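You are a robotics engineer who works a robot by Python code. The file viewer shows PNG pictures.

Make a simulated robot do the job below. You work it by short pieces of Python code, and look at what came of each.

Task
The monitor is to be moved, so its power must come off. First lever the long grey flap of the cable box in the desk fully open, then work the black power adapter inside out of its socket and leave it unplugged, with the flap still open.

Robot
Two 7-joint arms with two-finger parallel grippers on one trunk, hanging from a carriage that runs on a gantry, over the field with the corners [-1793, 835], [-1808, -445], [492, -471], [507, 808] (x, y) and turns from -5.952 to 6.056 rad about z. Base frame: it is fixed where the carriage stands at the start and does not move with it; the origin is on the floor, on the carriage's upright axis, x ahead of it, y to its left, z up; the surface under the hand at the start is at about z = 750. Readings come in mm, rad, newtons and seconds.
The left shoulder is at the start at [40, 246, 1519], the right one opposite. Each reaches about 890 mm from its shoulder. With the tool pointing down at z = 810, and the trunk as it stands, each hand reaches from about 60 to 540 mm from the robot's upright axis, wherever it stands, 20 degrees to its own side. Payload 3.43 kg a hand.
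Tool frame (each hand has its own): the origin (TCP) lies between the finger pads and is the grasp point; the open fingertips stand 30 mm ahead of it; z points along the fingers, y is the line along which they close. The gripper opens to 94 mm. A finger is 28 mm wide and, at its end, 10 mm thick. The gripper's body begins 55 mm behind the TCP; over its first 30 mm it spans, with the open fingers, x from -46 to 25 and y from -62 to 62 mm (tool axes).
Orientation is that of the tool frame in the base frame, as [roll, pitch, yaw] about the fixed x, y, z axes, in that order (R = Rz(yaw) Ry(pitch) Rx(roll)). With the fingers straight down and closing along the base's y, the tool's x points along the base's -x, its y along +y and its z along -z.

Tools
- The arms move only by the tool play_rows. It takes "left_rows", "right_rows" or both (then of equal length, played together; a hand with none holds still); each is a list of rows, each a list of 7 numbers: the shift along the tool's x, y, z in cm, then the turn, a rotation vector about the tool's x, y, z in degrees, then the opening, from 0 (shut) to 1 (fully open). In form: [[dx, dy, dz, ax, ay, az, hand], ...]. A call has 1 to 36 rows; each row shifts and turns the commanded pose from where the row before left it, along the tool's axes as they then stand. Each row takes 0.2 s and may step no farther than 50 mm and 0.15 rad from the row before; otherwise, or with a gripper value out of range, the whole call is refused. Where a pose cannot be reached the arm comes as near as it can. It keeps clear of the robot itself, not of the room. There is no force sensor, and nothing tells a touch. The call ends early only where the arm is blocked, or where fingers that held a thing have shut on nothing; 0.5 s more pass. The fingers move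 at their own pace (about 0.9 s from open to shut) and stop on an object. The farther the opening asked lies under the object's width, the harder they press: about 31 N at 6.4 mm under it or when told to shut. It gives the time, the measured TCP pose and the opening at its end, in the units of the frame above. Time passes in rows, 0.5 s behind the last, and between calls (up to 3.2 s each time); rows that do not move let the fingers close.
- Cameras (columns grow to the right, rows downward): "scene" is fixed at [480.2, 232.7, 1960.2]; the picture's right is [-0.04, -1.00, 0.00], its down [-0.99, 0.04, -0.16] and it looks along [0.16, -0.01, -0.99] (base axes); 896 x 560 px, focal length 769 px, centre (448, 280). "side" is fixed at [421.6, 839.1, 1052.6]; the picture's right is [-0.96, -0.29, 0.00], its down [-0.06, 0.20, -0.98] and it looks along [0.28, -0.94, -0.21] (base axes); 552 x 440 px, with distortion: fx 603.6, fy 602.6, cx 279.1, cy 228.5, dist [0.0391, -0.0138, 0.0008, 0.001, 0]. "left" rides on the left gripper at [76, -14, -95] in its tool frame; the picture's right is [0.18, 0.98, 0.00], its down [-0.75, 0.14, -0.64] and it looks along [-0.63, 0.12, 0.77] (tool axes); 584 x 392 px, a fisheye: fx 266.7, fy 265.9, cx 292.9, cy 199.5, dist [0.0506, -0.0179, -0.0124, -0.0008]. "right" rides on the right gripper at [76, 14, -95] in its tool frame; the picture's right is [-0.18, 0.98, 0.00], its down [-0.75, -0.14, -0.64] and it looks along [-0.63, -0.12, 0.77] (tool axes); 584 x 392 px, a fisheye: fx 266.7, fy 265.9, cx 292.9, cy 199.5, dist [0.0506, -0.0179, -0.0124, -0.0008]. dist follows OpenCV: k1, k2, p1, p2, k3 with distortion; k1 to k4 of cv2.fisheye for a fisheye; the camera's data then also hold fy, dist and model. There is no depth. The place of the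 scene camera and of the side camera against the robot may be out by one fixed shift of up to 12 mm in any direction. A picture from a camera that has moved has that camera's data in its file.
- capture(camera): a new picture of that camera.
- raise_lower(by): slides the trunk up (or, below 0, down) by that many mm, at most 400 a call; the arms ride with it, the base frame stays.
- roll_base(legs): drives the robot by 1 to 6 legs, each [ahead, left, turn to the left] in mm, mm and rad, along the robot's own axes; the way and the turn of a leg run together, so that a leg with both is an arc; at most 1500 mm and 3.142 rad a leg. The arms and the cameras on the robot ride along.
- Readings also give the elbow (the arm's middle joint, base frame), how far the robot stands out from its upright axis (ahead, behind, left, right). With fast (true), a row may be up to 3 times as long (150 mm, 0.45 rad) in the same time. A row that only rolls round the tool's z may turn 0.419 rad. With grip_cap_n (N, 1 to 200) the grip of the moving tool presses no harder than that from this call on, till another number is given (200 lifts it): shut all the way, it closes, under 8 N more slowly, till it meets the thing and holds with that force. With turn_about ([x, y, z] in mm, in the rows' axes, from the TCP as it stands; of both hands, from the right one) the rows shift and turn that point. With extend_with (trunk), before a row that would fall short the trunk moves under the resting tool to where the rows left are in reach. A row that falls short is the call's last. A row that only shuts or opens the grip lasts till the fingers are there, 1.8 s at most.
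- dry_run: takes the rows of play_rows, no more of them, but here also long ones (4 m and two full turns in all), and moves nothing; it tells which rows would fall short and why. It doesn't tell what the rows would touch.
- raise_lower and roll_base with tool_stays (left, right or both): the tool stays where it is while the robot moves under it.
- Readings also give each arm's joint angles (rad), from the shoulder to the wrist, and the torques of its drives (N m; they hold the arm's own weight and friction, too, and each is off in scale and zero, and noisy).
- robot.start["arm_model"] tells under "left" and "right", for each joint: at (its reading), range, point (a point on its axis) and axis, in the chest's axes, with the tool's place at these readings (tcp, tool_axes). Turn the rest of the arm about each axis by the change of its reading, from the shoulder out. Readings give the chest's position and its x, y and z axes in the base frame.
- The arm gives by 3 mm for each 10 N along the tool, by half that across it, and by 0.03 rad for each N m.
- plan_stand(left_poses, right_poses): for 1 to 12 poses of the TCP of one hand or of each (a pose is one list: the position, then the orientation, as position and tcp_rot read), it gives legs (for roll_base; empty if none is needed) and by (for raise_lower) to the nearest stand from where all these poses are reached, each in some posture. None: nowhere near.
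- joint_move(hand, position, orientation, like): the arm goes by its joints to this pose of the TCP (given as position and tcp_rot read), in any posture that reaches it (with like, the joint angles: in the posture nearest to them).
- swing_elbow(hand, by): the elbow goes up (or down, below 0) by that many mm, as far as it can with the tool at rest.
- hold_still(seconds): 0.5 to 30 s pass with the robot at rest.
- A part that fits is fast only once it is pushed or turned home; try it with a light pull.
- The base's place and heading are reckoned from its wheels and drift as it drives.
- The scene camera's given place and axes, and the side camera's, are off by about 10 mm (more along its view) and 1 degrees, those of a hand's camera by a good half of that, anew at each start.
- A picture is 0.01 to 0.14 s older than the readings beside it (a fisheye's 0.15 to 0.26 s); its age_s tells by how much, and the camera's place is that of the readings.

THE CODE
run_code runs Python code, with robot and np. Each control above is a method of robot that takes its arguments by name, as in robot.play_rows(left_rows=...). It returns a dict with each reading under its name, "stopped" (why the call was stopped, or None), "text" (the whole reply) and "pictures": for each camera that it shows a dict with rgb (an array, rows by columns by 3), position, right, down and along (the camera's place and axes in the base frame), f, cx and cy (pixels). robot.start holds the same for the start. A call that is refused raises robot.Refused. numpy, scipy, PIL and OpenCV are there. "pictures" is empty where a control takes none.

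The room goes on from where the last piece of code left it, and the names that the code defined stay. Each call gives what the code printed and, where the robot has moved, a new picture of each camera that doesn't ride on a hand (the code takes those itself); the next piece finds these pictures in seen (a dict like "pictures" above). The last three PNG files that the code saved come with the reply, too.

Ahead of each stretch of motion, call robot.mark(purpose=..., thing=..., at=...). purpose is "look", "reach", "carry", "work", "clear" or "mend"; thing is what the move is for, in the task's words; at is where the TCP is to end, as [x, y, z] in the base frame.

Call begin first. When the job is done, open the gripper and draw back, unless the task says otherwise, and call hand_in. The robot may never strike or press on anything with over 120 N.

Request:
begin()

```text
The code runs in /workdir/runs/start0.
clock: 0.0
left_position: [462.7, 378.1, 1035.9]
left_tcp_rot: [-3.141, 0.0, 3.14]
left_gripper_width: 94.0
left_joint angles: [0.141, 0.087, 0.202, 1.599, 0.3, -1.763, -0.508]
left_joint torques: [16.78, 5.35, 0.81, 7.25, 0.09, -0.03, 0.09]
left_elbow: [118.1, 281.4, 1189.6]
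right_position: [504.6, -34.3, 968.9]
right_tcp_rot: [-3.141, 0.001, -3.141]
right_gripper_width: 93.7
right_joint angles: [0.339, -0.155, -0.405, 1.133, 0.042, -1.504, 0.389]
right_joint torques: [15.98, -6.59, -0.57, 9.26, 0.04, 0.03, 0.09]
right_elbow: [174.9, -184.3, 1214.3]
trunk travel left (down, up): [-672.0, 109.0]
robot x, y, heading: [0.2, 2.3, 0.0]
stands out: [555.0, 94.0, 440.0, 312.0]
chest position: [-0.4, -0.2, 1520.7]
chest axes: [[1.0, 0.0, 0.0], [0.0, 1.0, 0.0], [0.0, 0.0, 1.0]]
at 0 s; pictures: scene, side
```

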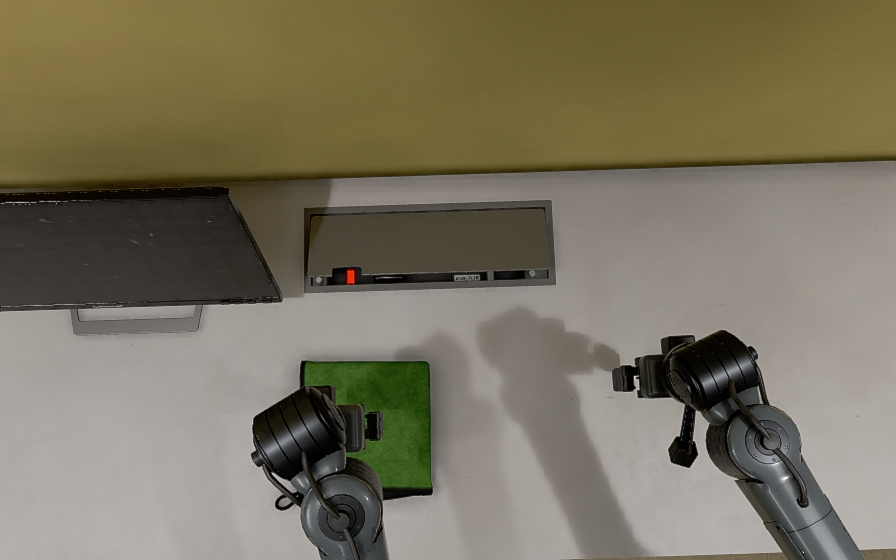

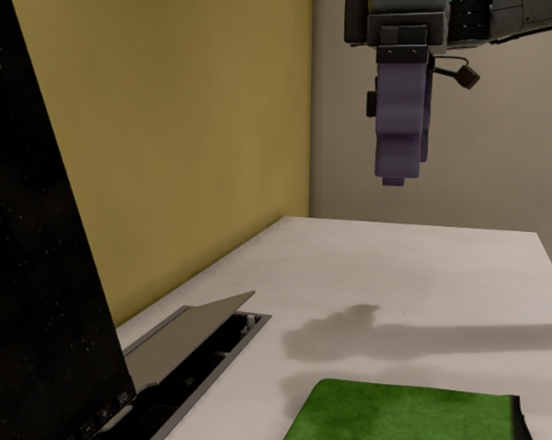

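```python
from PIL import Image
import cv2
print(robot.start.keys())
print(robot.start['arm_model'])
P={}
for c in ['scene','side','left','right']:
    r=robot.capture(camera=c)
    p=r['pictures'][c]; P[c]=p
    print(c,{k:v for k,v in p.items() if k!='rgb'})
def crop(p,box,s,name):
    im=Image.fromarray(np.asarray(p['rgb']).astype(np.uint8)).crop(box)
    im=im.resize((int(im.width*s),int(im.height*s)),Image.LANCZOS); im.save(name)
crop(P['scene'],(280,170,580,320),4,'a.png')
crop(P['left'],(0,0,584,392),2,'b.png')
crop(P['right'],(0,0,584,392),2,'c.png')
```

```text
dict_keys(['stopped', 'text', 'clock', 'left_position', 'left_tcp_rot', 'left_gripper_width', 'left_joint angles', 'left_joint torques', 'left_elbow', 'right_position', 'right_tcp_rot', 'right_gripper_width', 'right_joint angles', 'right_joint torques', 'right_elbow', 'trunk travel left (down, up)', 'robot x, y, heading', 'stands out', 'chest position', 'chest axes', 'pictures', 'arm_model'])
{'left': {'at': [0.14224, 0.08779, 0.20176, 1.59802, 0.3002, -1.76366, -0.50737], 'range': [[-1.15192, 2.96706], [-0.40143, 2.56563], [-2.56563, 2.56563], [0.03491, 2.51327], [-1.46608, 1.46608], [-2.00713, 2.00713], [-3.00197, 3.00197]], 'point': [[40.0, 173.2, 0.0], [40.0, 246.2, 0.0], [54.3, 255.1, -100.2], [118.1, 282.1, -329.2], [395.9, 340.8, -308.1], [463.0, 378.1, -293.1], [463.0, 378.1, -348.1]], 'axis': [[0.0, -1.0, 0.0], [0.9899, 0.0, 0.1417], [-0.1411, -0.0877, 0.9861], [0.2105, -0.9759, -0.0566], [-0.1675, -0.0931, 0.9815], [0.4859, -0.874, 0.0], [0.0, 0.0, 1.0]], 'slides': [False, False, False, False, False, False, False], 'tcp': [463.0, 378.1, -483.1], 'tool_axes': [[-1.0, 0.0001, 0.0], [0.0001, 1.0, 0.0], [0.0, 0.0, -1.0]]}, 'right': {'at': [0.33842, -0.15481, -0.40561, 1.13307, 0.04259, -1.50395, 0.39008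], 'range': [[-1.15192, 2.96706], [-0.40143, 2.56563], [-2.56563, 2.56563], [0.03491, 2.51327], [-1.46608, 1.46608], [-2.00713, 2.00713], [-3.00197, 3.00197]], 'point': [[40.0, -173.2, 0.0], [40.0, -246.2, 0.0], [73.3, -230.5, -94.7], [177.6, -181.7, -304.4], [432.1, -64.1, -354.5], [504.2, -34.4, -359.7], [504.2, -34.5, -414.7]], 'axis': [[0.0, -1.0, 0.0], [-0.9433, 0.0, -0.332], [0.3281, 0.1542, -0.932], [0.4193, -0.9079, -0.0026], [-0.0617, -0.0256, -0.9978], [0.3803, -0.9249, 0.0002], [0.0, -0.0002, -1.0]], 'slides': [False, False, False, False, False, False, False], 'tcp': [504.2, -34.5, -549.7], 'tool_axes': [[-1.0, -0.0001, 0.0], [-0.0001, 1.0, -0.0002], [0.0, -0.0002, -1.0]]}}
scene {'position': array([ 480.2,  232.7, 1960.2]), 'right': array([-0.0389, -0.9992,  0.    ]), 'down': array([-0.9865,  0.0384, -0.1595]), 'along': array([ 0.1594, -0.0062, -0.9872]), 'f': 769.3, 'cx': 448.0, 'cy': 280.0, 'age_s': 0.081}
side {'position': array([ 421.6,  839.1, 1052.6]), 'right': array([-0.9578, -0.2875,  0.    ]), 'down': array([-0.0599,  0.1996, -0.978 ]), 'along': array([ 0.2812, -0.9367, -0.2084]), 'f': 603.6, 'cx': 279.1, 'cy': 228.5, 'fy': 602.6, 'dist': array([ 0.0391, -0.0138,  0.0008,  0.001 ,  0.    ]), 'model': 'radial', 'age_s': 0.12}
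left {'position': array([ 386.8,  364.4, 1131.7]), 'right': array([-1.844e-01,  9.828e-01, -9.000e-04]), 'down': array([0.7533, 0.1419, 0.6422]), 'along': array([ 0.6312,  0.1177, -0.7666]), 'f': 266.7, 'cx': 292.9, 'cy': 199.5, 'fy': 265.9, 'dist': array([ 0.0506, -0.0179, -0.0124, -0.0008]), 'model': 'fisheye', 'age_s': 0.167}
right {'position': array([ 427.1,  -20.8, 1064.7]), 'right': array([1.846e-01, 9.828e-01, 3.000e-04]), 'down': array([ 0.7538, -0.1419,  0.6417]), 'along': array([ 0.6307, -0.1182, -0.7669]), 'f': 266.7, 'cx': 292.9, 'cy': 199.5, 'fy': 265.9, 'dist': array([ 0.0506, -0.0179, -0.0124, -0.0008]), 'model': 'fisheye', 'age_s': 0.237}
at 0 s; pictures: a.png, b.png, c.png
```

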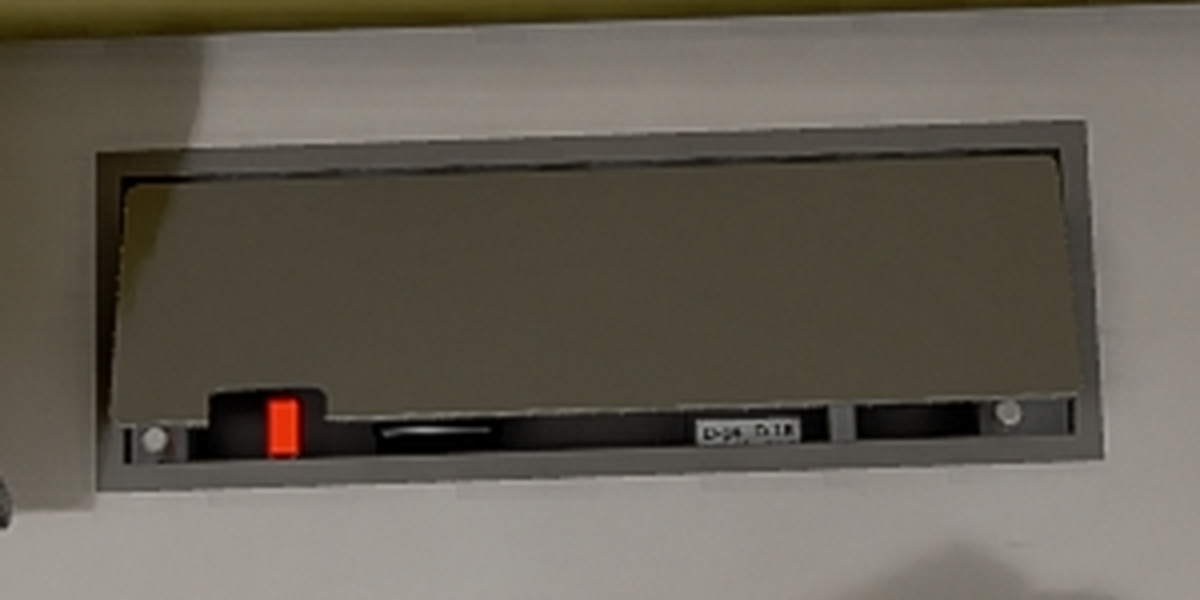

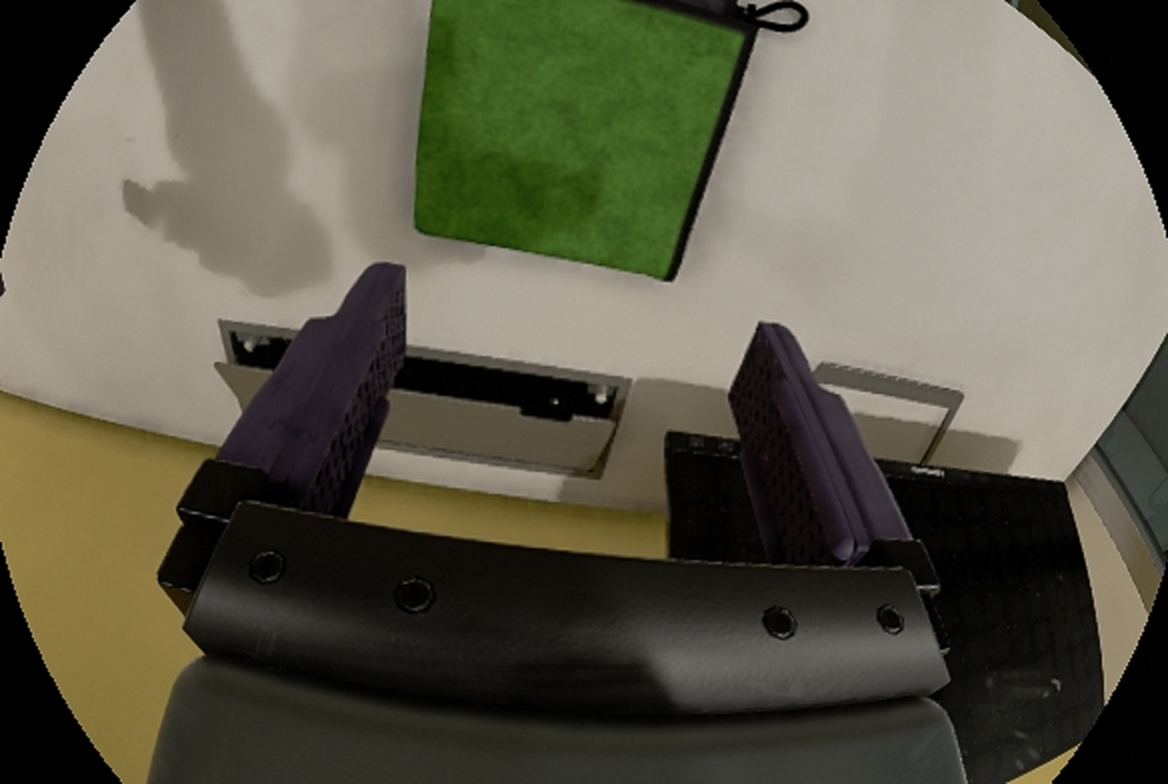

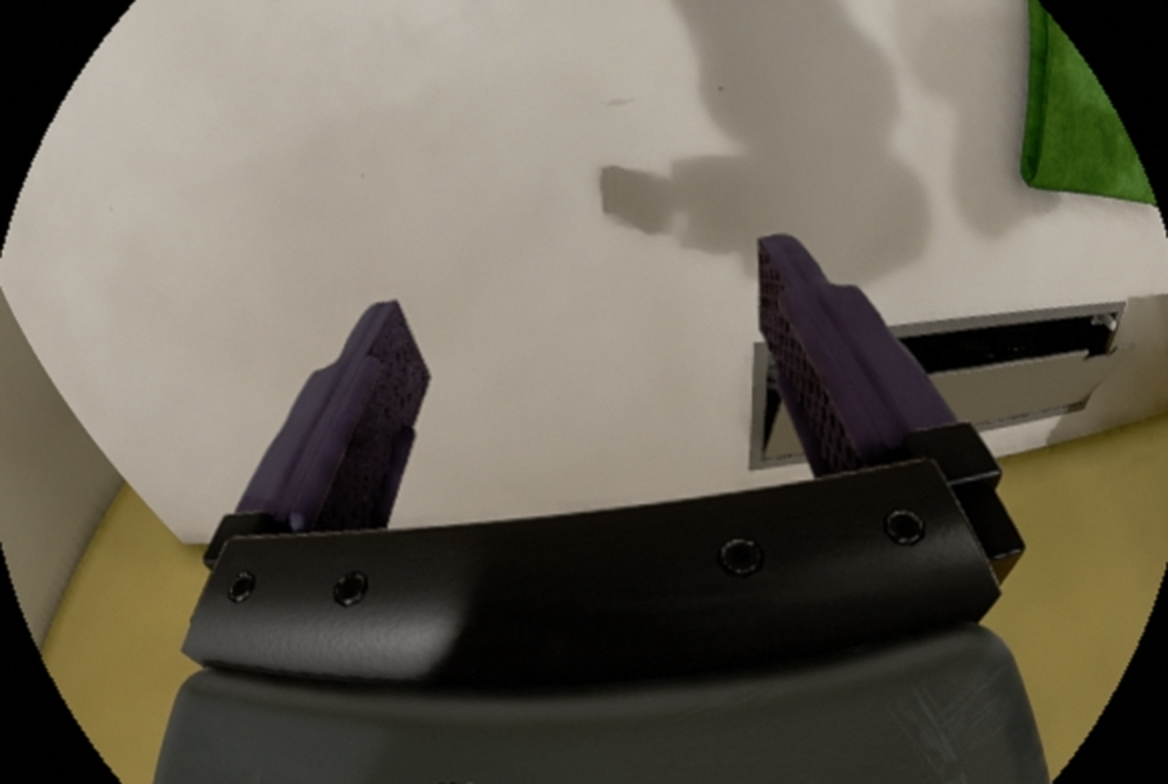

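```python
from scipy.spatial.transform import Rotation as Rot
def ray(p,u,v):
    K=np.array([[p['f'],0,p['cx']],[0,p.get('fy',p['f']),p['cy']],[0,0,1]],float)
    pt=np.array([[[u,v]]],float)
    m=p.get('model')
    if m=='fisheye':
        x=(u-p['cx'])/p['f']; y=(v-p['cy'])/p['fy']; td=np.hypot(x,y); k=p['dist']; t=td
        for _ in range(30):
            g=t*(1+k[0]*t**2+k[1]*t**4+k[2]*t**6+k[3]*t**8)-td
            dg=1+3*k[0]*t**2+5*k[1]*t**4+7*k[2]*t**6+9*k[3]*t**8
            t-=g/dg
        d=np.array([np.sin(t)*x/max(td,1e-9),np.sin(t)*y/max(td,1e-9),np.cos(t)])
    elif m=='radial':
        x,y=cv2.undistortPoints(pt,K,np.array(p['dist'],float)).ravel(); d=np.array([x,y,1])
    else:
        d=np.array([(u-p['cx'])/p['f'],(v-p['cy'])/p['f'],1])
    w=d[0]*np.array(p['right'])+d[1]*np.array(p['down'])+d[2]*np.array(p['along'])
    return np.array(p['position'],float),w/np.linalg.norm(w)
def proj(p,X):
    X=np.atleast_2d(np.array(X,float))-p['position']
    c=np.stack([X@p['right'],X@p['down'],X@p['along']],1)
    m=p.get('model')
    if m=='fisheye':
        r=np.hypot(c[:,0],c[:,1]); t=np.arctan2(r,c[:,2]); k=p['dist']
        td=t*(1+k[0]*t**2+k[1]*t**4+k[2]*t**6+k[3]*t**8)
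        return np.stack([p['cx']+p['f']*td*c[:,0]/r,p['cy']+p['fy']*td*c[:,1]/r],1)
    K=np.array([[p['f'],0,p['cx']],[0,p.get('fy',p['f']),p['cy']],[0,0,1]],float)
    return cv2.projectPoints(c,np.zeros(3),np.zeros(3),K,np.array(p.get('dist',np.zeros(5)),float))[0][:,0]
def onz(p,u,v,z):
    o,d=ray(p,u,v); return o+d*(z-o[2])/d[2]
def tri(obs):
    A=np.zeros((3,3));b=np.zeros(3);rs=[ray(*o) for o in obs]
    for o,d in rs:
        M=np.eye(3)-np.outer(d,d);A+=M;b+=M@o
    X=np.linalg.solve(A,b)
    return X.round(1),[round(float(np.linalg.norm(np.cross(X-o,d))),1) for o,d in rs]
np.set_printoptions(suppress=True,precision=3)
S=P['scene']
for n,(u,v) in dict(FL=(96,492),FR=(1104,458),BL=(96,153),BR=(1086,120)).items():
    print(n,onz(S,280+u/4-.5,170+v/4-.5,750))
crop(P['side'],(60,260,320,440),4,'a.png')
crop(P['left'],(90,140,350,260),4,'b.png')
crop(P['right'],(360,130,584,250),5,'c.png')
```

```text
FL [664.431 455.359 750.   ]
FR [662.502  54.328 750.   ]
BL [803.04  454.117 750.   ]
BR [801.196  53.137 750.   ]
at 0 s; pictures: a.png, b.png, c.png
```

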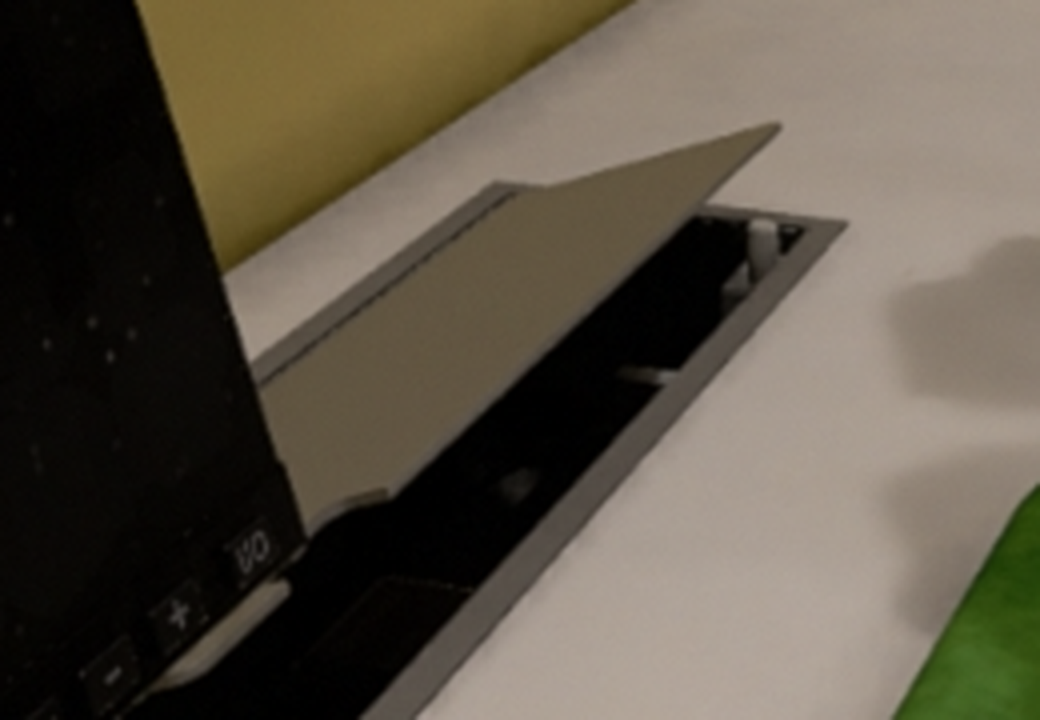

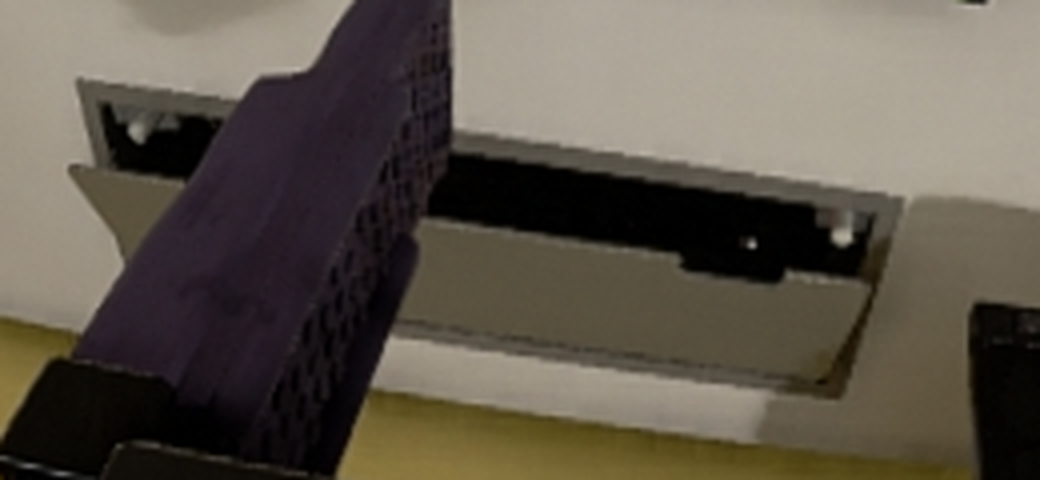

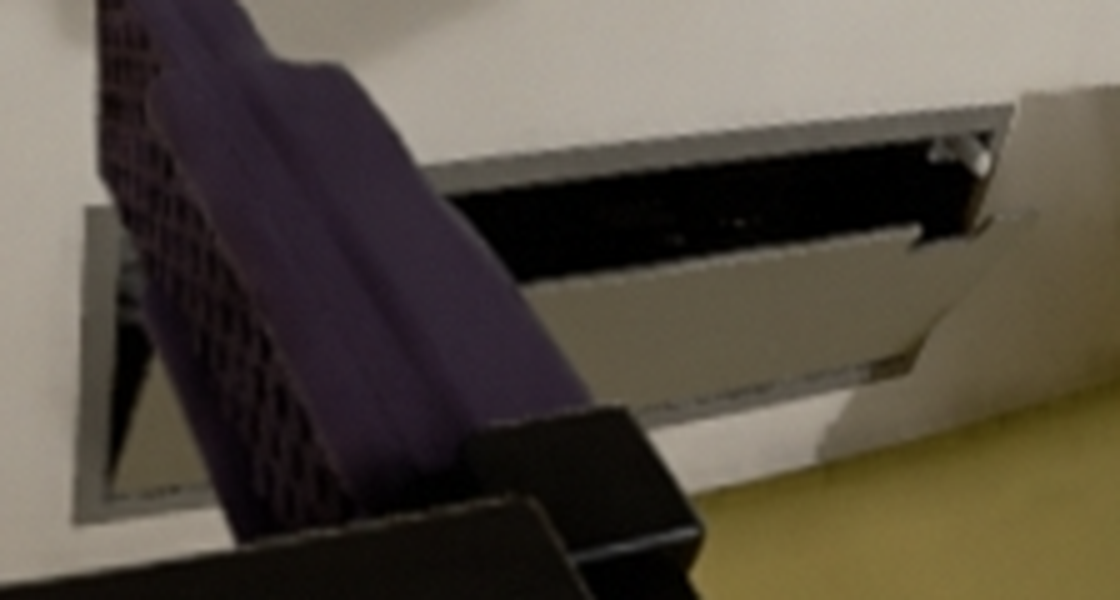

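```python
sc=lambda u,v:(P['scene'],280+u/4-.5,170+v/4-.5)
sd=lambda u,v:(P['side'],60+u/4-.5,260+v/4-.5)
le=lambda u,v:(P['left'],90+u/4-.5,140+v/4-.5)
ri=lambda u,v:(P['right'],360+u/5-.5,130+v/5-.5)
O=dict(FL=[sc(96,492),le(905,199),ri(1014,104)],
FR=[sc(1104,458),sd(849,222),le(77,78),ri(85,207)],
BL=[sc(96,153),le(840,398),ri(908,373)],
BR=[sc(1086,120),sd(496,181),ri(74,525)],
flapR=[sc(1082,391),sd(782,123),le(68,166)],
flapL=[sc(108,424),le(872,283),ri(1040,213)],
notchR=[sc(326,416),sd(392,495),le(680,254),ri(921,225)])
for k,o in O.items():
    print(k,tri(o))
    if len(k)==2:
        for a in o: print('    ',onz(*a,750))
    oo=[a for a in o if a[0].get('model')=='fisheye']
    if len(oo)==2: print('   hands only',tri(oo))
print('wall',onz(S,400,175.5,750),onz(S,800,162,750))
print('mon',tri([(S,282,301),le(972,305)]), tri([(S,282,301),sd(305,540)]))
for z in [900,1000,1100,1200]: print(z,onz(S,228,188,z))
print('book',onz(S,301,361,770),onz(S,430,361,770),onz(S,433,494,770))
print(tri([(S,301,361),(P['left'],337,139)]),tri([(S,430,361),(P['left'],208,115),(P['right'],514,93),(P['side'],322,379)]))
```

```text
FL (array([662.2, 456.4, 754.6]), [2.4, 3.4, 4.5])
     [664.431 455.359 750.   ]
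     [669.52  459.225 750.   ]
     [660.141 460.953 750.   ]
   hands only (array([661.5, 457.6, 754.5]), [3.8, 3.8])
FR (array([663.1,  58.4, 750.1]), [4.1, 4.2, 3.1, 7.2])
     [662.502  54.328 750.   ]
     [668.349  53.953 750.   ]
     [666.695  58.357 750.   ]
     [654.934  60.166 750.   ]
   hands only (array([660.6,  60.8, 750.3]), [4.8, 4.8])
BL (array([800.4, 455.5, 753.2]), [2.6, 2.6, 4.1])
     [803.04  454.117 750.   ]
     [807.563 457.402 750.   ]
     [798.483 458.459 750.   ]
   hands only (array([798.8, 456.1, 753.8]), [3.1, 3.1])
BR (array([801.3,  56.9, 750. ]), [3.7, 5.0, 5.9])
     [801.196  53.137 750.   ]
     [809.173  49.635 750.   ]
     [793.552  58.971 750.   ]
flapR (array([686.4,  69.6, 789.8]), [4.2, 1.7, 2.8])
flapL (array([682.9, 444.3, 792.6]), [2.1, 1.9, 2.8])
   hands only (array([682.2, 445.3, 792.6]), [2.2, 2.2])
notchR (array([682.6, 363. , 790.5]), [4.3, 2.3, 2.4, 6.1])
   hands only (array([677.9, 362.7, 794.4]), [3.5, 3.5])
wall [850.995 296.534 750.   ] [ 848.409 -357.209  750.   ]
mon (array([637.6, 469. , 851.2]), [0.9, 0.9]) (array([641.3, 471.8, 837.7]), [1.8, 1.8])
900 [796.137 533.803 900.   ]
1000 [ 766.337  505.402 1000.   ]
1100 [ 736.538  477.002 1100.   ]
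1200 [ 706.738  448.601 1200.   ]
book [554.842 456.484 770.   ] [547.109 257.858 770.   ] [348.368 260.35  770.   ]
(array([554.1, 459.5, 771.7]), [3.4, 3.4]) (array([546.2, 263.8, 766.8]), [6.0, 4.8, 5.9, 1.3])
at 0 s; pictures: none, as the robot has not moved
```

```python
def bright(p,box,s,name,g=0.45):
    a=(np.clip(np.asarray(p['rgb'],float)/255,0,1)**g*255).astype(np.uint8)
    crop({'rgb':a},box,s,name)
def avg(cam,n=6):
    ps=[robot.capture(camera=cam)['pictures'][cam] for _ in range(n)]
    q=dict(ps[-1]); q['rgb']=np.mean([np.asarray(p['rgb'],float) for p in ps],0); return q
bright(avg('scene'),(280,170,580,320),4,'a.png')
bright(avg('side'),(60,260,320,440),4,'b.png')
bright(avg('left'),(90,140,350,260),4,'c.png')
R0=np.diag([-1.,1,-1])
def Rt(tilt,yaw=0): return Rot.from_euler('z',yaw,degrees=True).as_matrix()@Rot.from_euler('y',-tilt,degrees=True).as_matrix()@R0
def eul(R): return [float(a) for a in Rot.from_matrix(R).as_euler('xyz')]
print(Rt(40))
poses=[[630,210,795]+eul(Rt(40)),[790,210,855]+eul(Rt(40)),[730,320,720]+eul(Rt(0)),[730,320,860]+eul(Rt(0)),[730,150,720]+eul(Rt(0))]
print(robot.plan_stand(left_poses=poses)['text'])
```

```text
[[-0.766  0.     0.643]
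 [ 0.     1.     0.   ]
 [-0.643  0.    -0.766]]
legs: [[225.0, 0.0, 0.0]]
by: -300.0
at 0 s; pictures: scene, side, a.png, b.png, c.png
```

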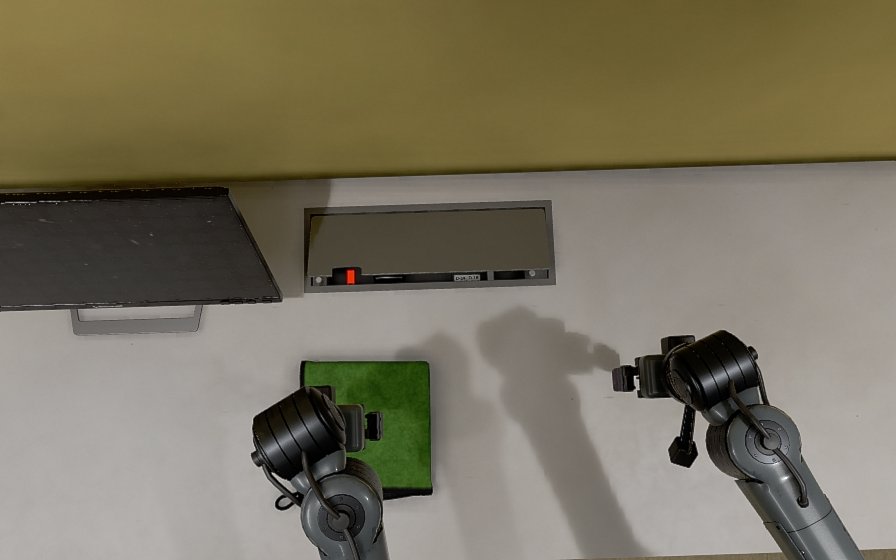

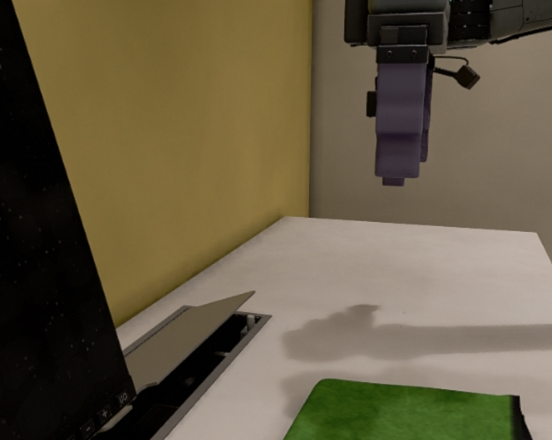

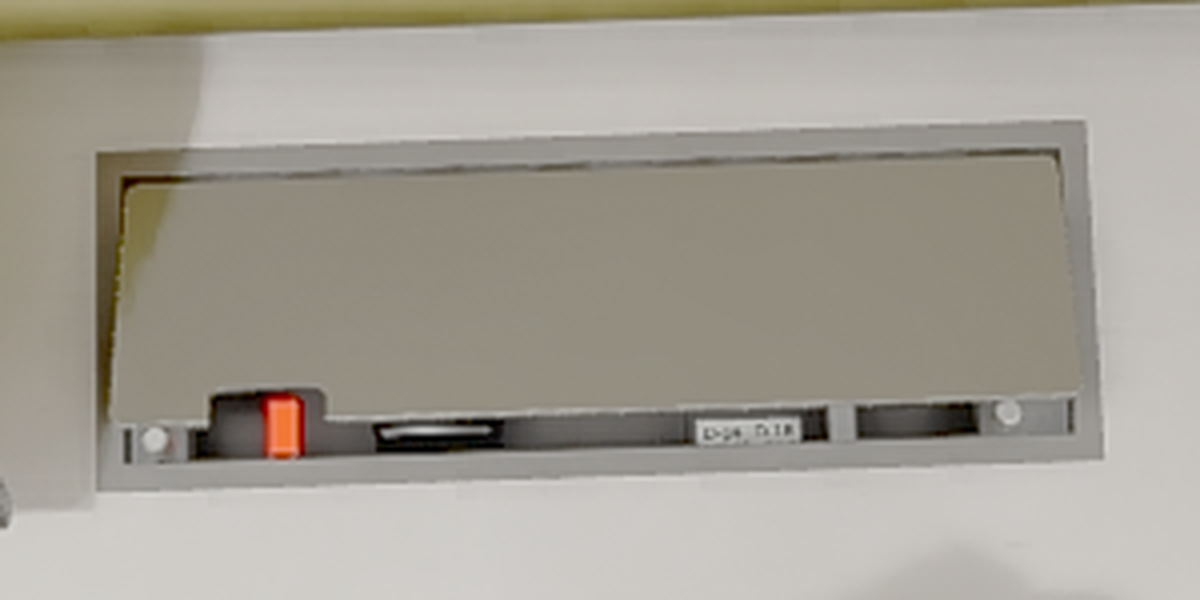

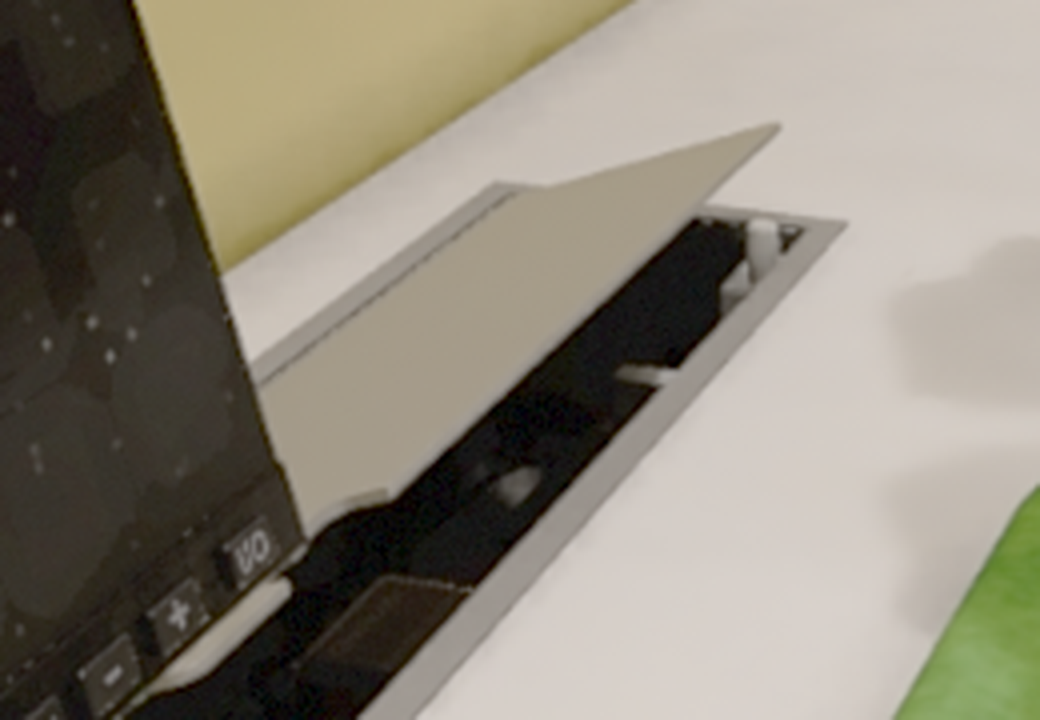

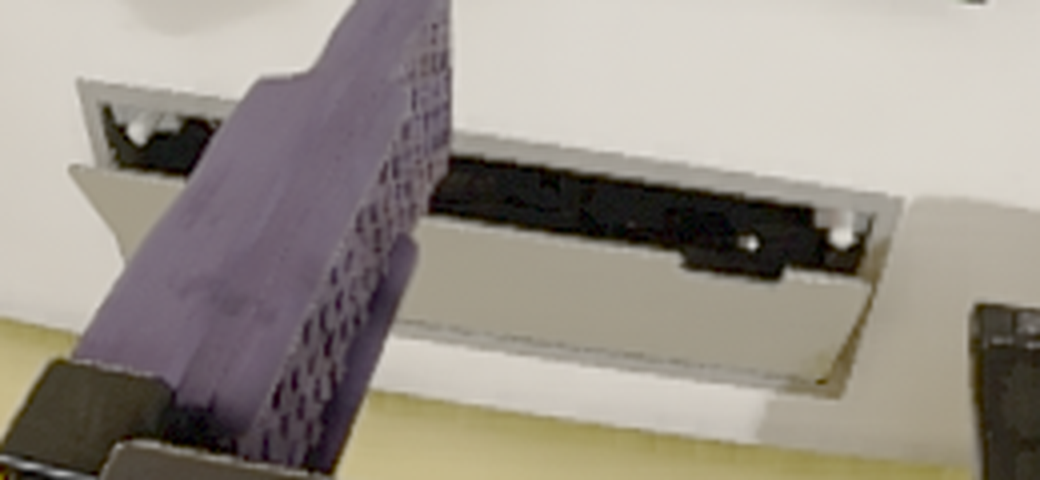

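```python
robot.mark(purpose='reach',thing='long grey flap of the cable box',at=[625,205,808])
r=robot.roll_base(legs=[[230,-20,0]]); print(r['text'])
if not r['stopped']:
    r=robot.raise_lower(by=-170,tool_stays='right'); print(r['text'])
```

```text
clock: 2.0
left_position: [693.2, 358.5, 1036.7]
left_tcp_rot: [-3.141, 0.0, 3.14]
left_gripper_width: 94.0
left_joint angles: [0.141, 0.087, 0.202, 1.599, 0.3, -1.765, -0.508]
left_joint torques: [17.09, 5.18, 0.85, 7.19, 0.05, 0.0, 0.08]
left_elbow: [346.9, 260.3, 1191.5]
right_position: [733.3, -53.7, 970.2]
right_tcp_rot: [-3.141, 0.001, -3.141]
right_gripper_width: 93.7
right_joint angles: [0.339, -0.155, -0.405, 1.133, 0.042, -1.504, 0.389]
right_joint torques: [16.36, -6.54, -0.48, 8.88, 0.07, 0.06, 0.08]
right_elbow: [406.1, -204.3, 1216.4]
trunk travel left (down, up): [-672.0, 109.0]
robot x, y, heading: [231.2, -18.2, 0.001]
stands out: [555.0, 94.0, 440.0, 312.0]
chest position: [229.1, -19.6, 1520.7]
chest axes: [[1.0, 0.0, 0.0001], [0.0, 1.0, 0.0001], [-0.0001, -0.0001, 1.0]]
clock: 5.0
left_position: [691.9, 358.1, 866.3]
left_tcp_rot: [-3.141, 0.0, 3.14]
left_gripper_width: 94.0
left_joint angles: [0.141, 0.089, 0.199, 1.6, 0.305, -1.765, -0.51]
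left_joint torques: [16.25, 4.87, 1.11, 7.2, 0.07, 0.09, 0.02]
left_elbow: [347.7, 262.5, 1020.0]
right_position: [734.5, -56.0, 968.7]
right_tcp_rot: [-3.141, 0.001, -3.141]
right_gripper_width: 93.7
right_joint angles: [0.382, -0.157, -0.414, 1.55, 0.042, -1.962, 0.401]
right_joint torques: [17.04, -7.01, -0.31, 8.65, 0.05, 0.06, 0.1]
right_elbow: [421.8, -201.9, 1050.2]
trunk travel left (down, up): [-502.0, 279.0]
robot x, y, heading: [231.7, -18.2, 0.001]
stands out: [555.0, 94.0, 440.0, 312.0]
chest position: [230.7, -19.7, 1350.2]
chest axes: [[1.0, 0.0, 0.0], [0.0, 1.0, 0.0], [0.0, 0.0, 1.0]]
at 5 s; pictures: scene, side
```

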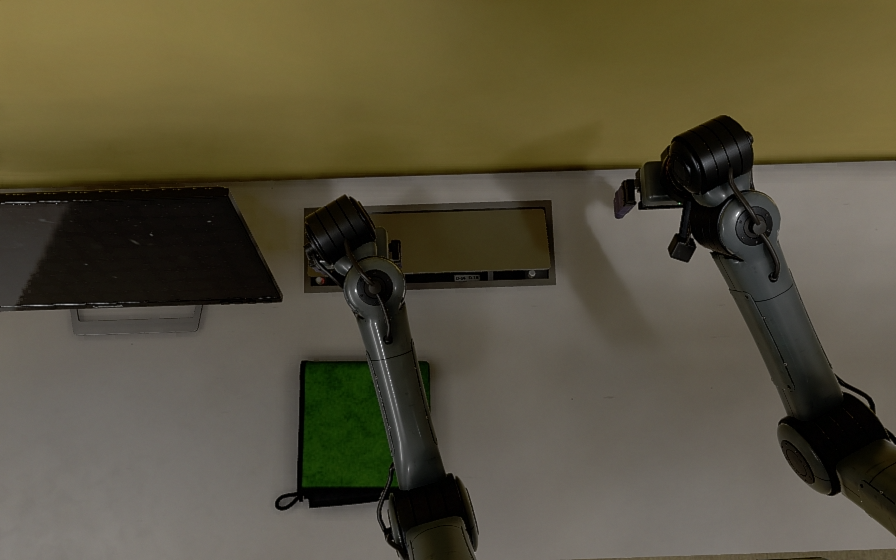

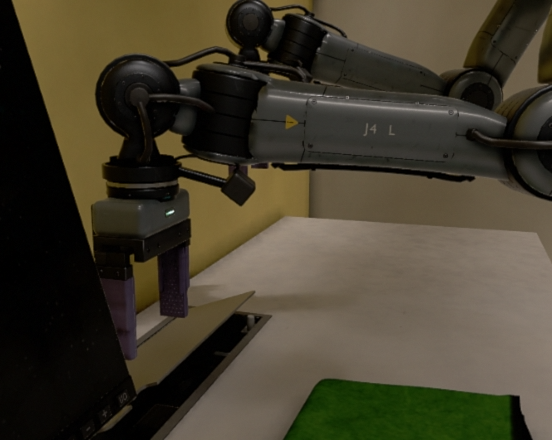

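```python
L1=avg('left',4); S1=dict(seen)
bright(L1,(0,0,584,392),2,'a.png',0.6)
cur=dict(p=np.array(r['left_position'],float),R=Rot.from_euler('xyz',r['left_tcp_rot']).as_matrix())
def rows_for(way,start=None):
    p,R=(cur['p'],cur['R']) if start is None else start
    rows=[]
    for q,Q,h in way:
        q=np.array(q,float)
        rows.append([float(x) for x in R.T@(q-p)/10]+[float(x) for x in Rot.from_matrix(R.T@Q).as_rotvec(degrees=True)]+[float(h)])
        p,R=q,Q
    return rows
def play(way,**k):
    r=robot.play_rows(left_rows=rows_for(way),**k)
    if r['stopped']:
        print('STOPPED',r['stopped'])
        cur.update(p=np.array(r['left_position'],float),R=Rot.from_euler('xyz',r['left_tcp_rot']).as_matrix())
    else: cur.update(p=np.array(way[-1][0],float),R=way[-1][1])
    print('\n'.join(l for l in r['text'].split('\n') if not l.startswith('right') and not l.startswith('chest axes')))
    Rm=Rot.from_euler('xyz',r['left_tcp_rot']).as_matrix()
    print('cmd',cur['p'],'err',np.array(r['left_position'])-cur['p'],'roterr deg',Rot.from_matrix(Rm@cur['R'].T).as_rotvec(degrees=True))
    return r
def bez(pts,t):
    pts=[np.array(p,float) for p in pts]
    while len(pts)>1: pts=[a*(1-t)+b*t for a,b in zip(pts,pts[1:])]
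    return pts[0]
ease=lambda t:0.5*t+0.5*(3*t*t-2*t**3)
n=9
way=[(bez([cur['p'],[630,250,866],[600,200,830],[628,200,803]],ease(i/n)),Rt(42*ease(i/n)),max(0,1-i/5)) for i in range(1,n+1)]
print(np.array(rows_for(way)))
print(robot.dry_run(left_rows=rows_for(way))['text'])
for q,Q,h in way: print(q,q+Q@[76,-14,-95])
```

```text
[[ 1.295 -2.268  0.063 -0.036 -3.054 -0.09   0.8  ]
 [ 1.644 -2.859  0.168  0.    -4.263  0.     0.6  ]
 [ 1.718 -2.975  0.317  0.    -5.128  0.     0.4  ]
 [ 1.563 -2.7    0.493  0.    -5.646  0.     0.2  ]
 [ 1.245 -2.163  0.676  0.    -5.819  0.     0.   ]
 [ 0.844 -1.51   0.842  0.    -5.646  0.     0.   ]
 [ 0.449 -0.878  0.954  0.    -5.128  0.     0.   ]
 [ 0.141 -0.38   0.958  0.    -4.263  0.     0.   ]
 [-0.026 -0.08   0.794  0.    -3.053  0.     0.   ]]
every row is in reach
[678.915 335.441 865.686] [597.962 321.441 956.502]
[662.591 306.85  863.129] [575.111 292.85  947.676]
[645.958 277.102 857.794] [551.272 263.102 934.184]
[631.754 250.105 849.615] [530.012 236.105 916.319]
[622.015 228.476 839.326] [514.034 214.476 895.372]
[617.708 213.379 828.208] [504.737 199.379 873.358]
[618.509 204.595 817.694] [501.955 190.595 852.567]
[622.803 200.796 809.014] [503.978 186.796 835.126]
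[628. 200. 803.] [507.954 186.    822.745]
at 5 s; pictures: scene, side, a.png
```

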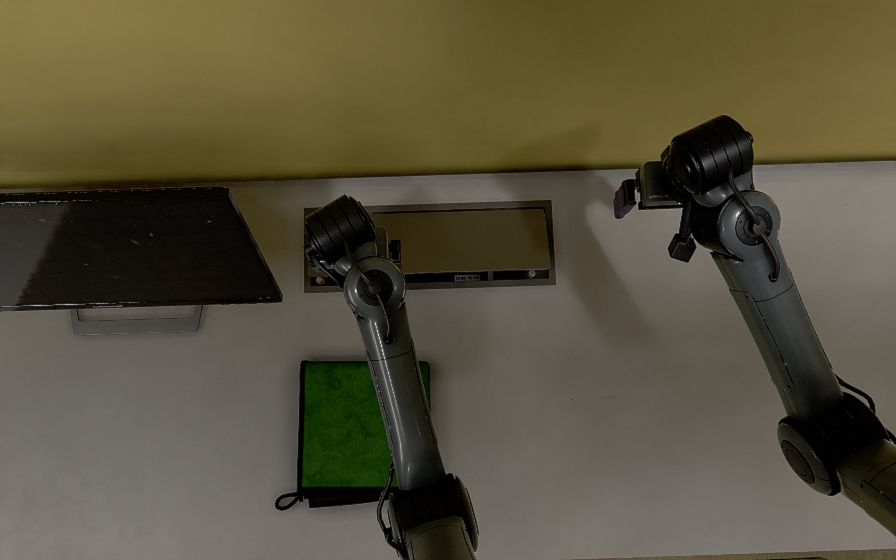

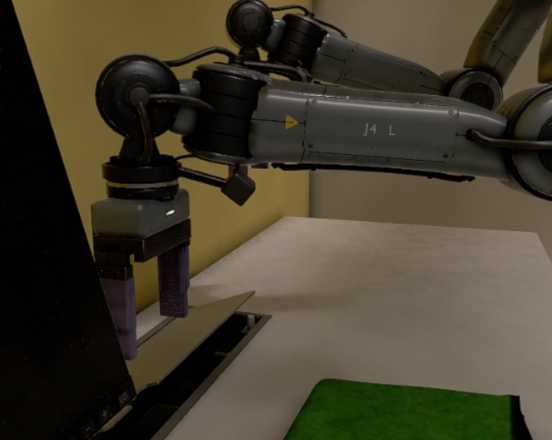

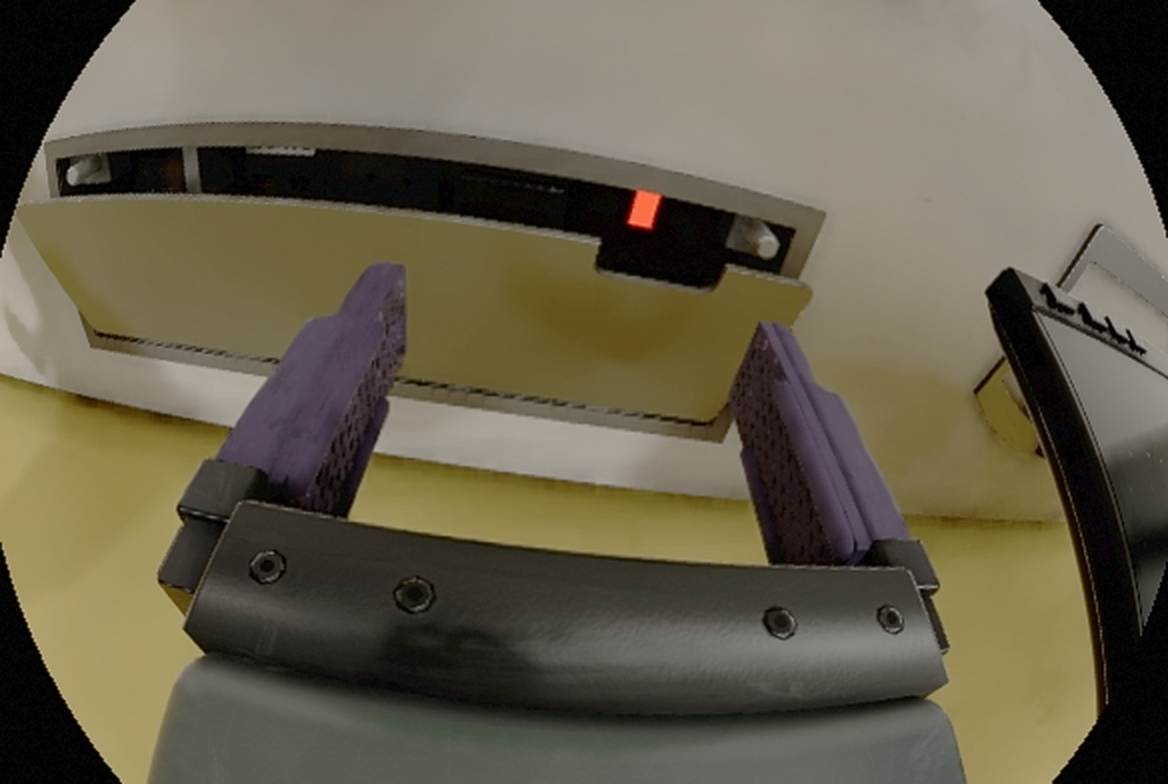

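```python
robot.mark(purpose='reach',thing='long grey flap of the cable box',at=[628,200,803])
r=play(way)
L2=avg('left',4)
bright(L2,(0,0,584,392),2,'a.png',0.5)
print(L2['position'])
```

```text
clock: 7.7
left_position: [630.2, 200.9, 803.1]
left_tcp_rot: [3.139, 0.732, 3.14]
left_gripper_width: 0.0
left_joint angles: [-0.452, -0.075, -0.031, 1.868, 0.073, -0.681, -0.108]
left_joint torques: [2.83, -1.34, 0.0, 7.75, -0.28, 0.66, 0.15]
left_elbow: [149.8, 198.4, 1029.7]
left joints allow a turn about the tool's z of: [4.887, -0.175]
trunk travel left (down, up): [-502.0, 279.0]
robot x, y, heading: [231.7, -18.2, 0.001]
stands out: [555.0, 139.0, 308.0, 312.0]
chest position: [229.5, -20.1, 1348.3]
cmd [628. 200. 803.] err [2.2 0.9 0.1] roterr deg [0.11  0.059 0.008]
[510.5 187.  823.5]
at 8 s; pictures: scene, side, a.png
```

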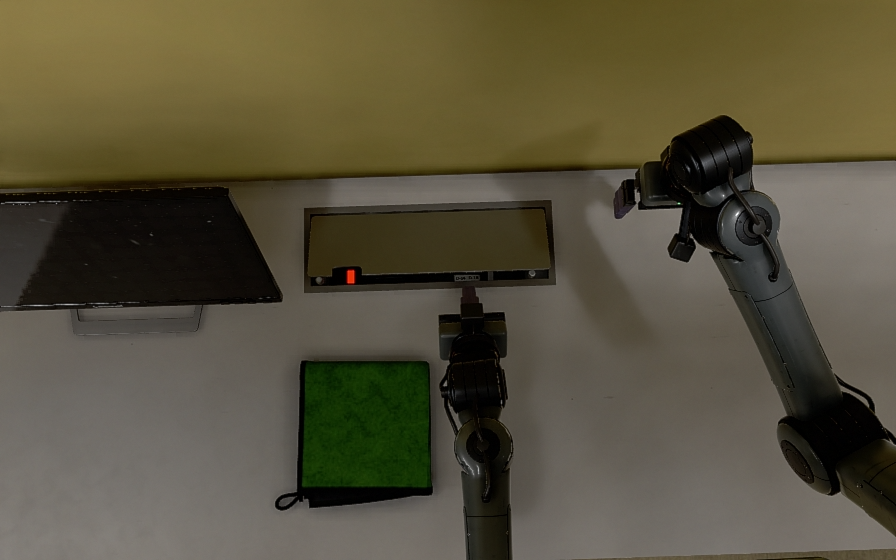

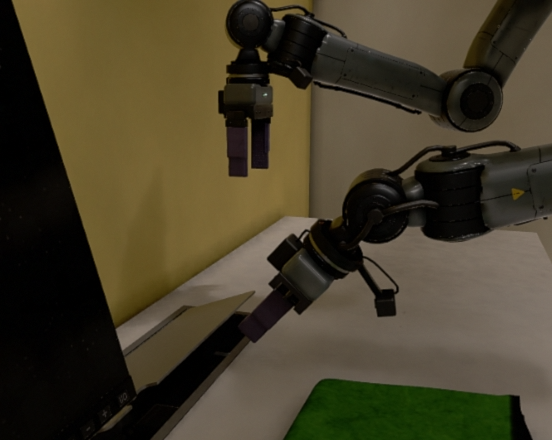

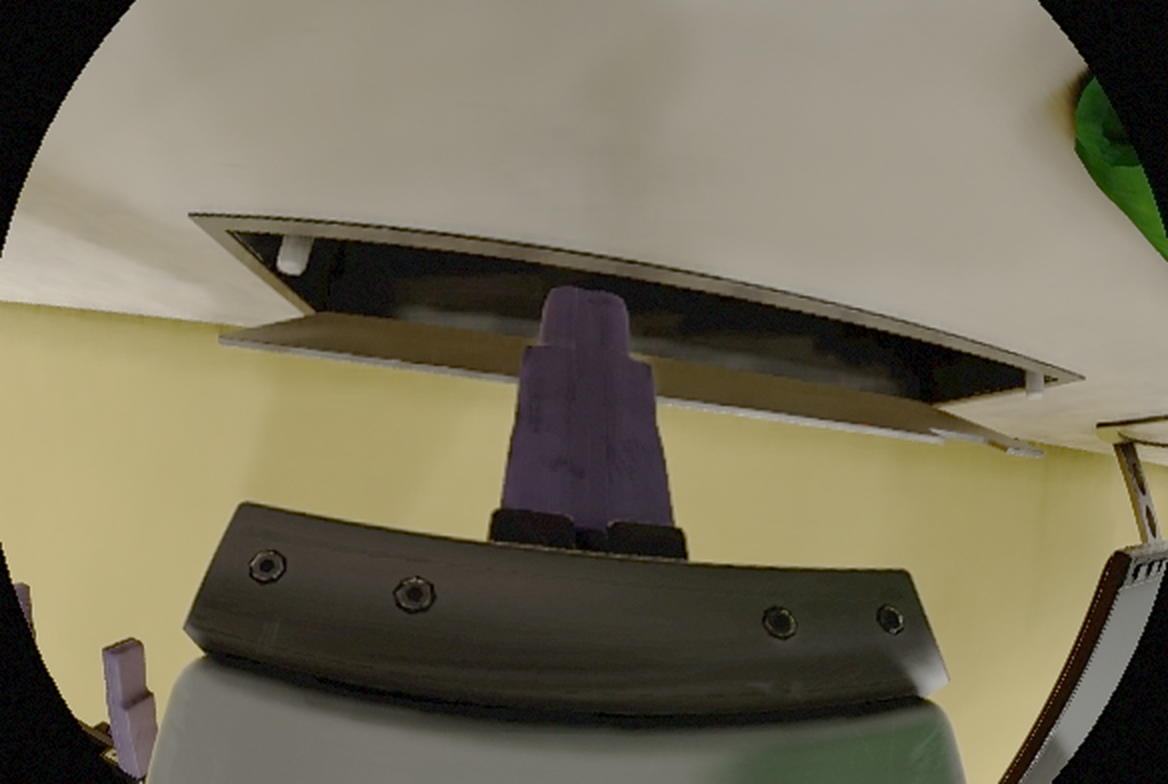

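```python
h2=lambda p,u,v:(p,u/2-.5,v/2-.5)
for k,o in dict(FR=[h2(L1,45,142),h2(L2,188,214)],FL=[h2(L1,826,212),h2(L2,1086,378)],
  flapR=[h2(L1,17,205),h2(L2,218,342)],flapL=[h2(L1,814,287),h2(L2,1044,455)],notchR=[h2(L1,600,239),h2(L2,942,441)],
  pinL=[h2(L1,768,247),h2(L2,1036,394)],pinR=[h2(L1,73,177),h2(L2,290,271)]).items(): print(k,tri(o))
print(onz(*h2(L1,724,442),752),onz(*h2(L1,90,347),752),onz(*h2(L1,708,424),752))
T=np.array(r['left_position']);R=cur['R']
for c in ([14,10,30],[-14,10,30]):
    X=T+R@c; print(X,proj(seen['side'],X),proj(seen['scene'],X),proj(L2,X)*2+1)
bright(seen['side'],(150,240,350,390),5,'a.png',0.6)
```

```text
FR (array([665.6,  58.7, 754.1]), [1.3, 1.3])
FL (array([666.9, 457. , 753. ]), [0.7, 0.7])
flapR (array([685.9,  74.5, 793.8]), [2.2, 2.2])
flapL (array([686.9, 442.9, 792.3]), [0.1, 0.1])
notchR (array([685.6, 361. , 793.5]), [0.1, 0.1])
pinL (array([686.1, 433. , 762.2]), [0.6, 0.6])
pinR (array([685.2,  97.3, 765.3]), [1.7, 1.7])
[805.733 457.468 752.   ] [804.834  56.352 752.   ] [794.26  443.721 752.   ]
[639.87  210.9   771.438] [[254.84  344.843]] [[457.99  300.052]] [[634.568 281.802]]
[660.678 210.9   790.173] [[237.953 327.854]] [[457.592 285.03 ]] [[612.263 365.859]]
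at 8 s; pictures: a.png
```

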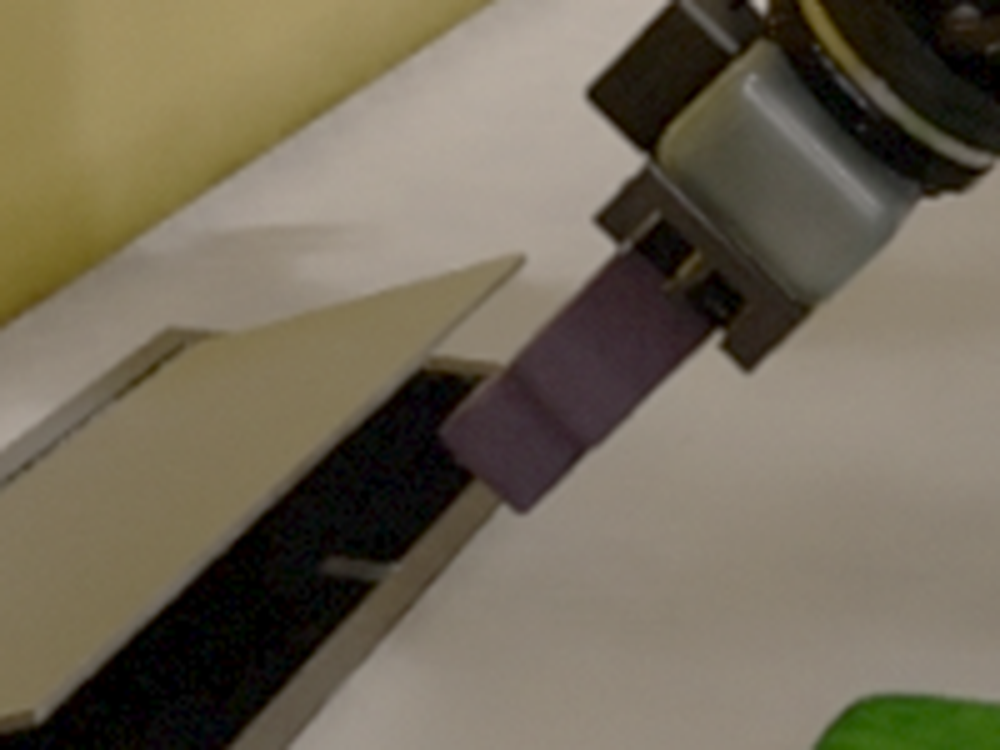

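```python
cur['p']=np.array([629.5,200.5,803.])
H=np.array([790,200.5,749.]);Fo=np.array([-14,0,30.])
def atF(x,z,t): R=Rt(t); return (np.array([x,200.5,z])-R@Fo,R,0)
def arc(a,t,rad=94): return atF(H[0]-rad*np.cos(np.radians(a)),H[2]+rad*np.sin(np.radians(a)),t)
way=[atF(669,785,42),atF(681,781,42),atF(692,780,42),atF(701,781,42)]
for a in np.linspace(25,82,11): way.append(arc(a,42-7*max(0,(a-45)/37)))
print(robot.dry_run(left_rows=rows_for(way))['text'])
robot.mark(purpose='work',thing='long grey flap of the cable box',at=[float(x) for x in way[-1][0]])
r=play(way)
L3=avg('left',4)
bright(L3,(0,0,584,392),2,'a.png',0.5)
```

```text
every row is in reach
clock: 11.0
left_position: [748.2, 201.1, 856.9]
left_tcp_rot: [3.136, 0.608, -3.14]
left_gripper_width: 0.0
left_joint angles: [-0.068, -0.056, -0.061, 1.738, 0.176, -1.056, -0.141]
left_joint torques: [14.83, -1.24, 0.14, 8.23, -0.34, 1.13, 0.11]
left_elbow: [281.6, 207.1, 1009.5]
left joints allow a turn about the tool's z of: [5.585, -0.349]
trunk travel left (down, up): [-502.0, 279.0]
robot x, y, heading: [231.7, -18.2, 0.001]
stands out: [555.0, 94.0, 307.0, 312.0]
chest position: [229.4, -20.2, 1348.3]
cmd [748.242 200.5   858.63 ] err [-0.042  0.6   -1.73 ] roterr deg [0.263 0.164 0.275]
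at 11 s; pictures: scene, side, a.png
```

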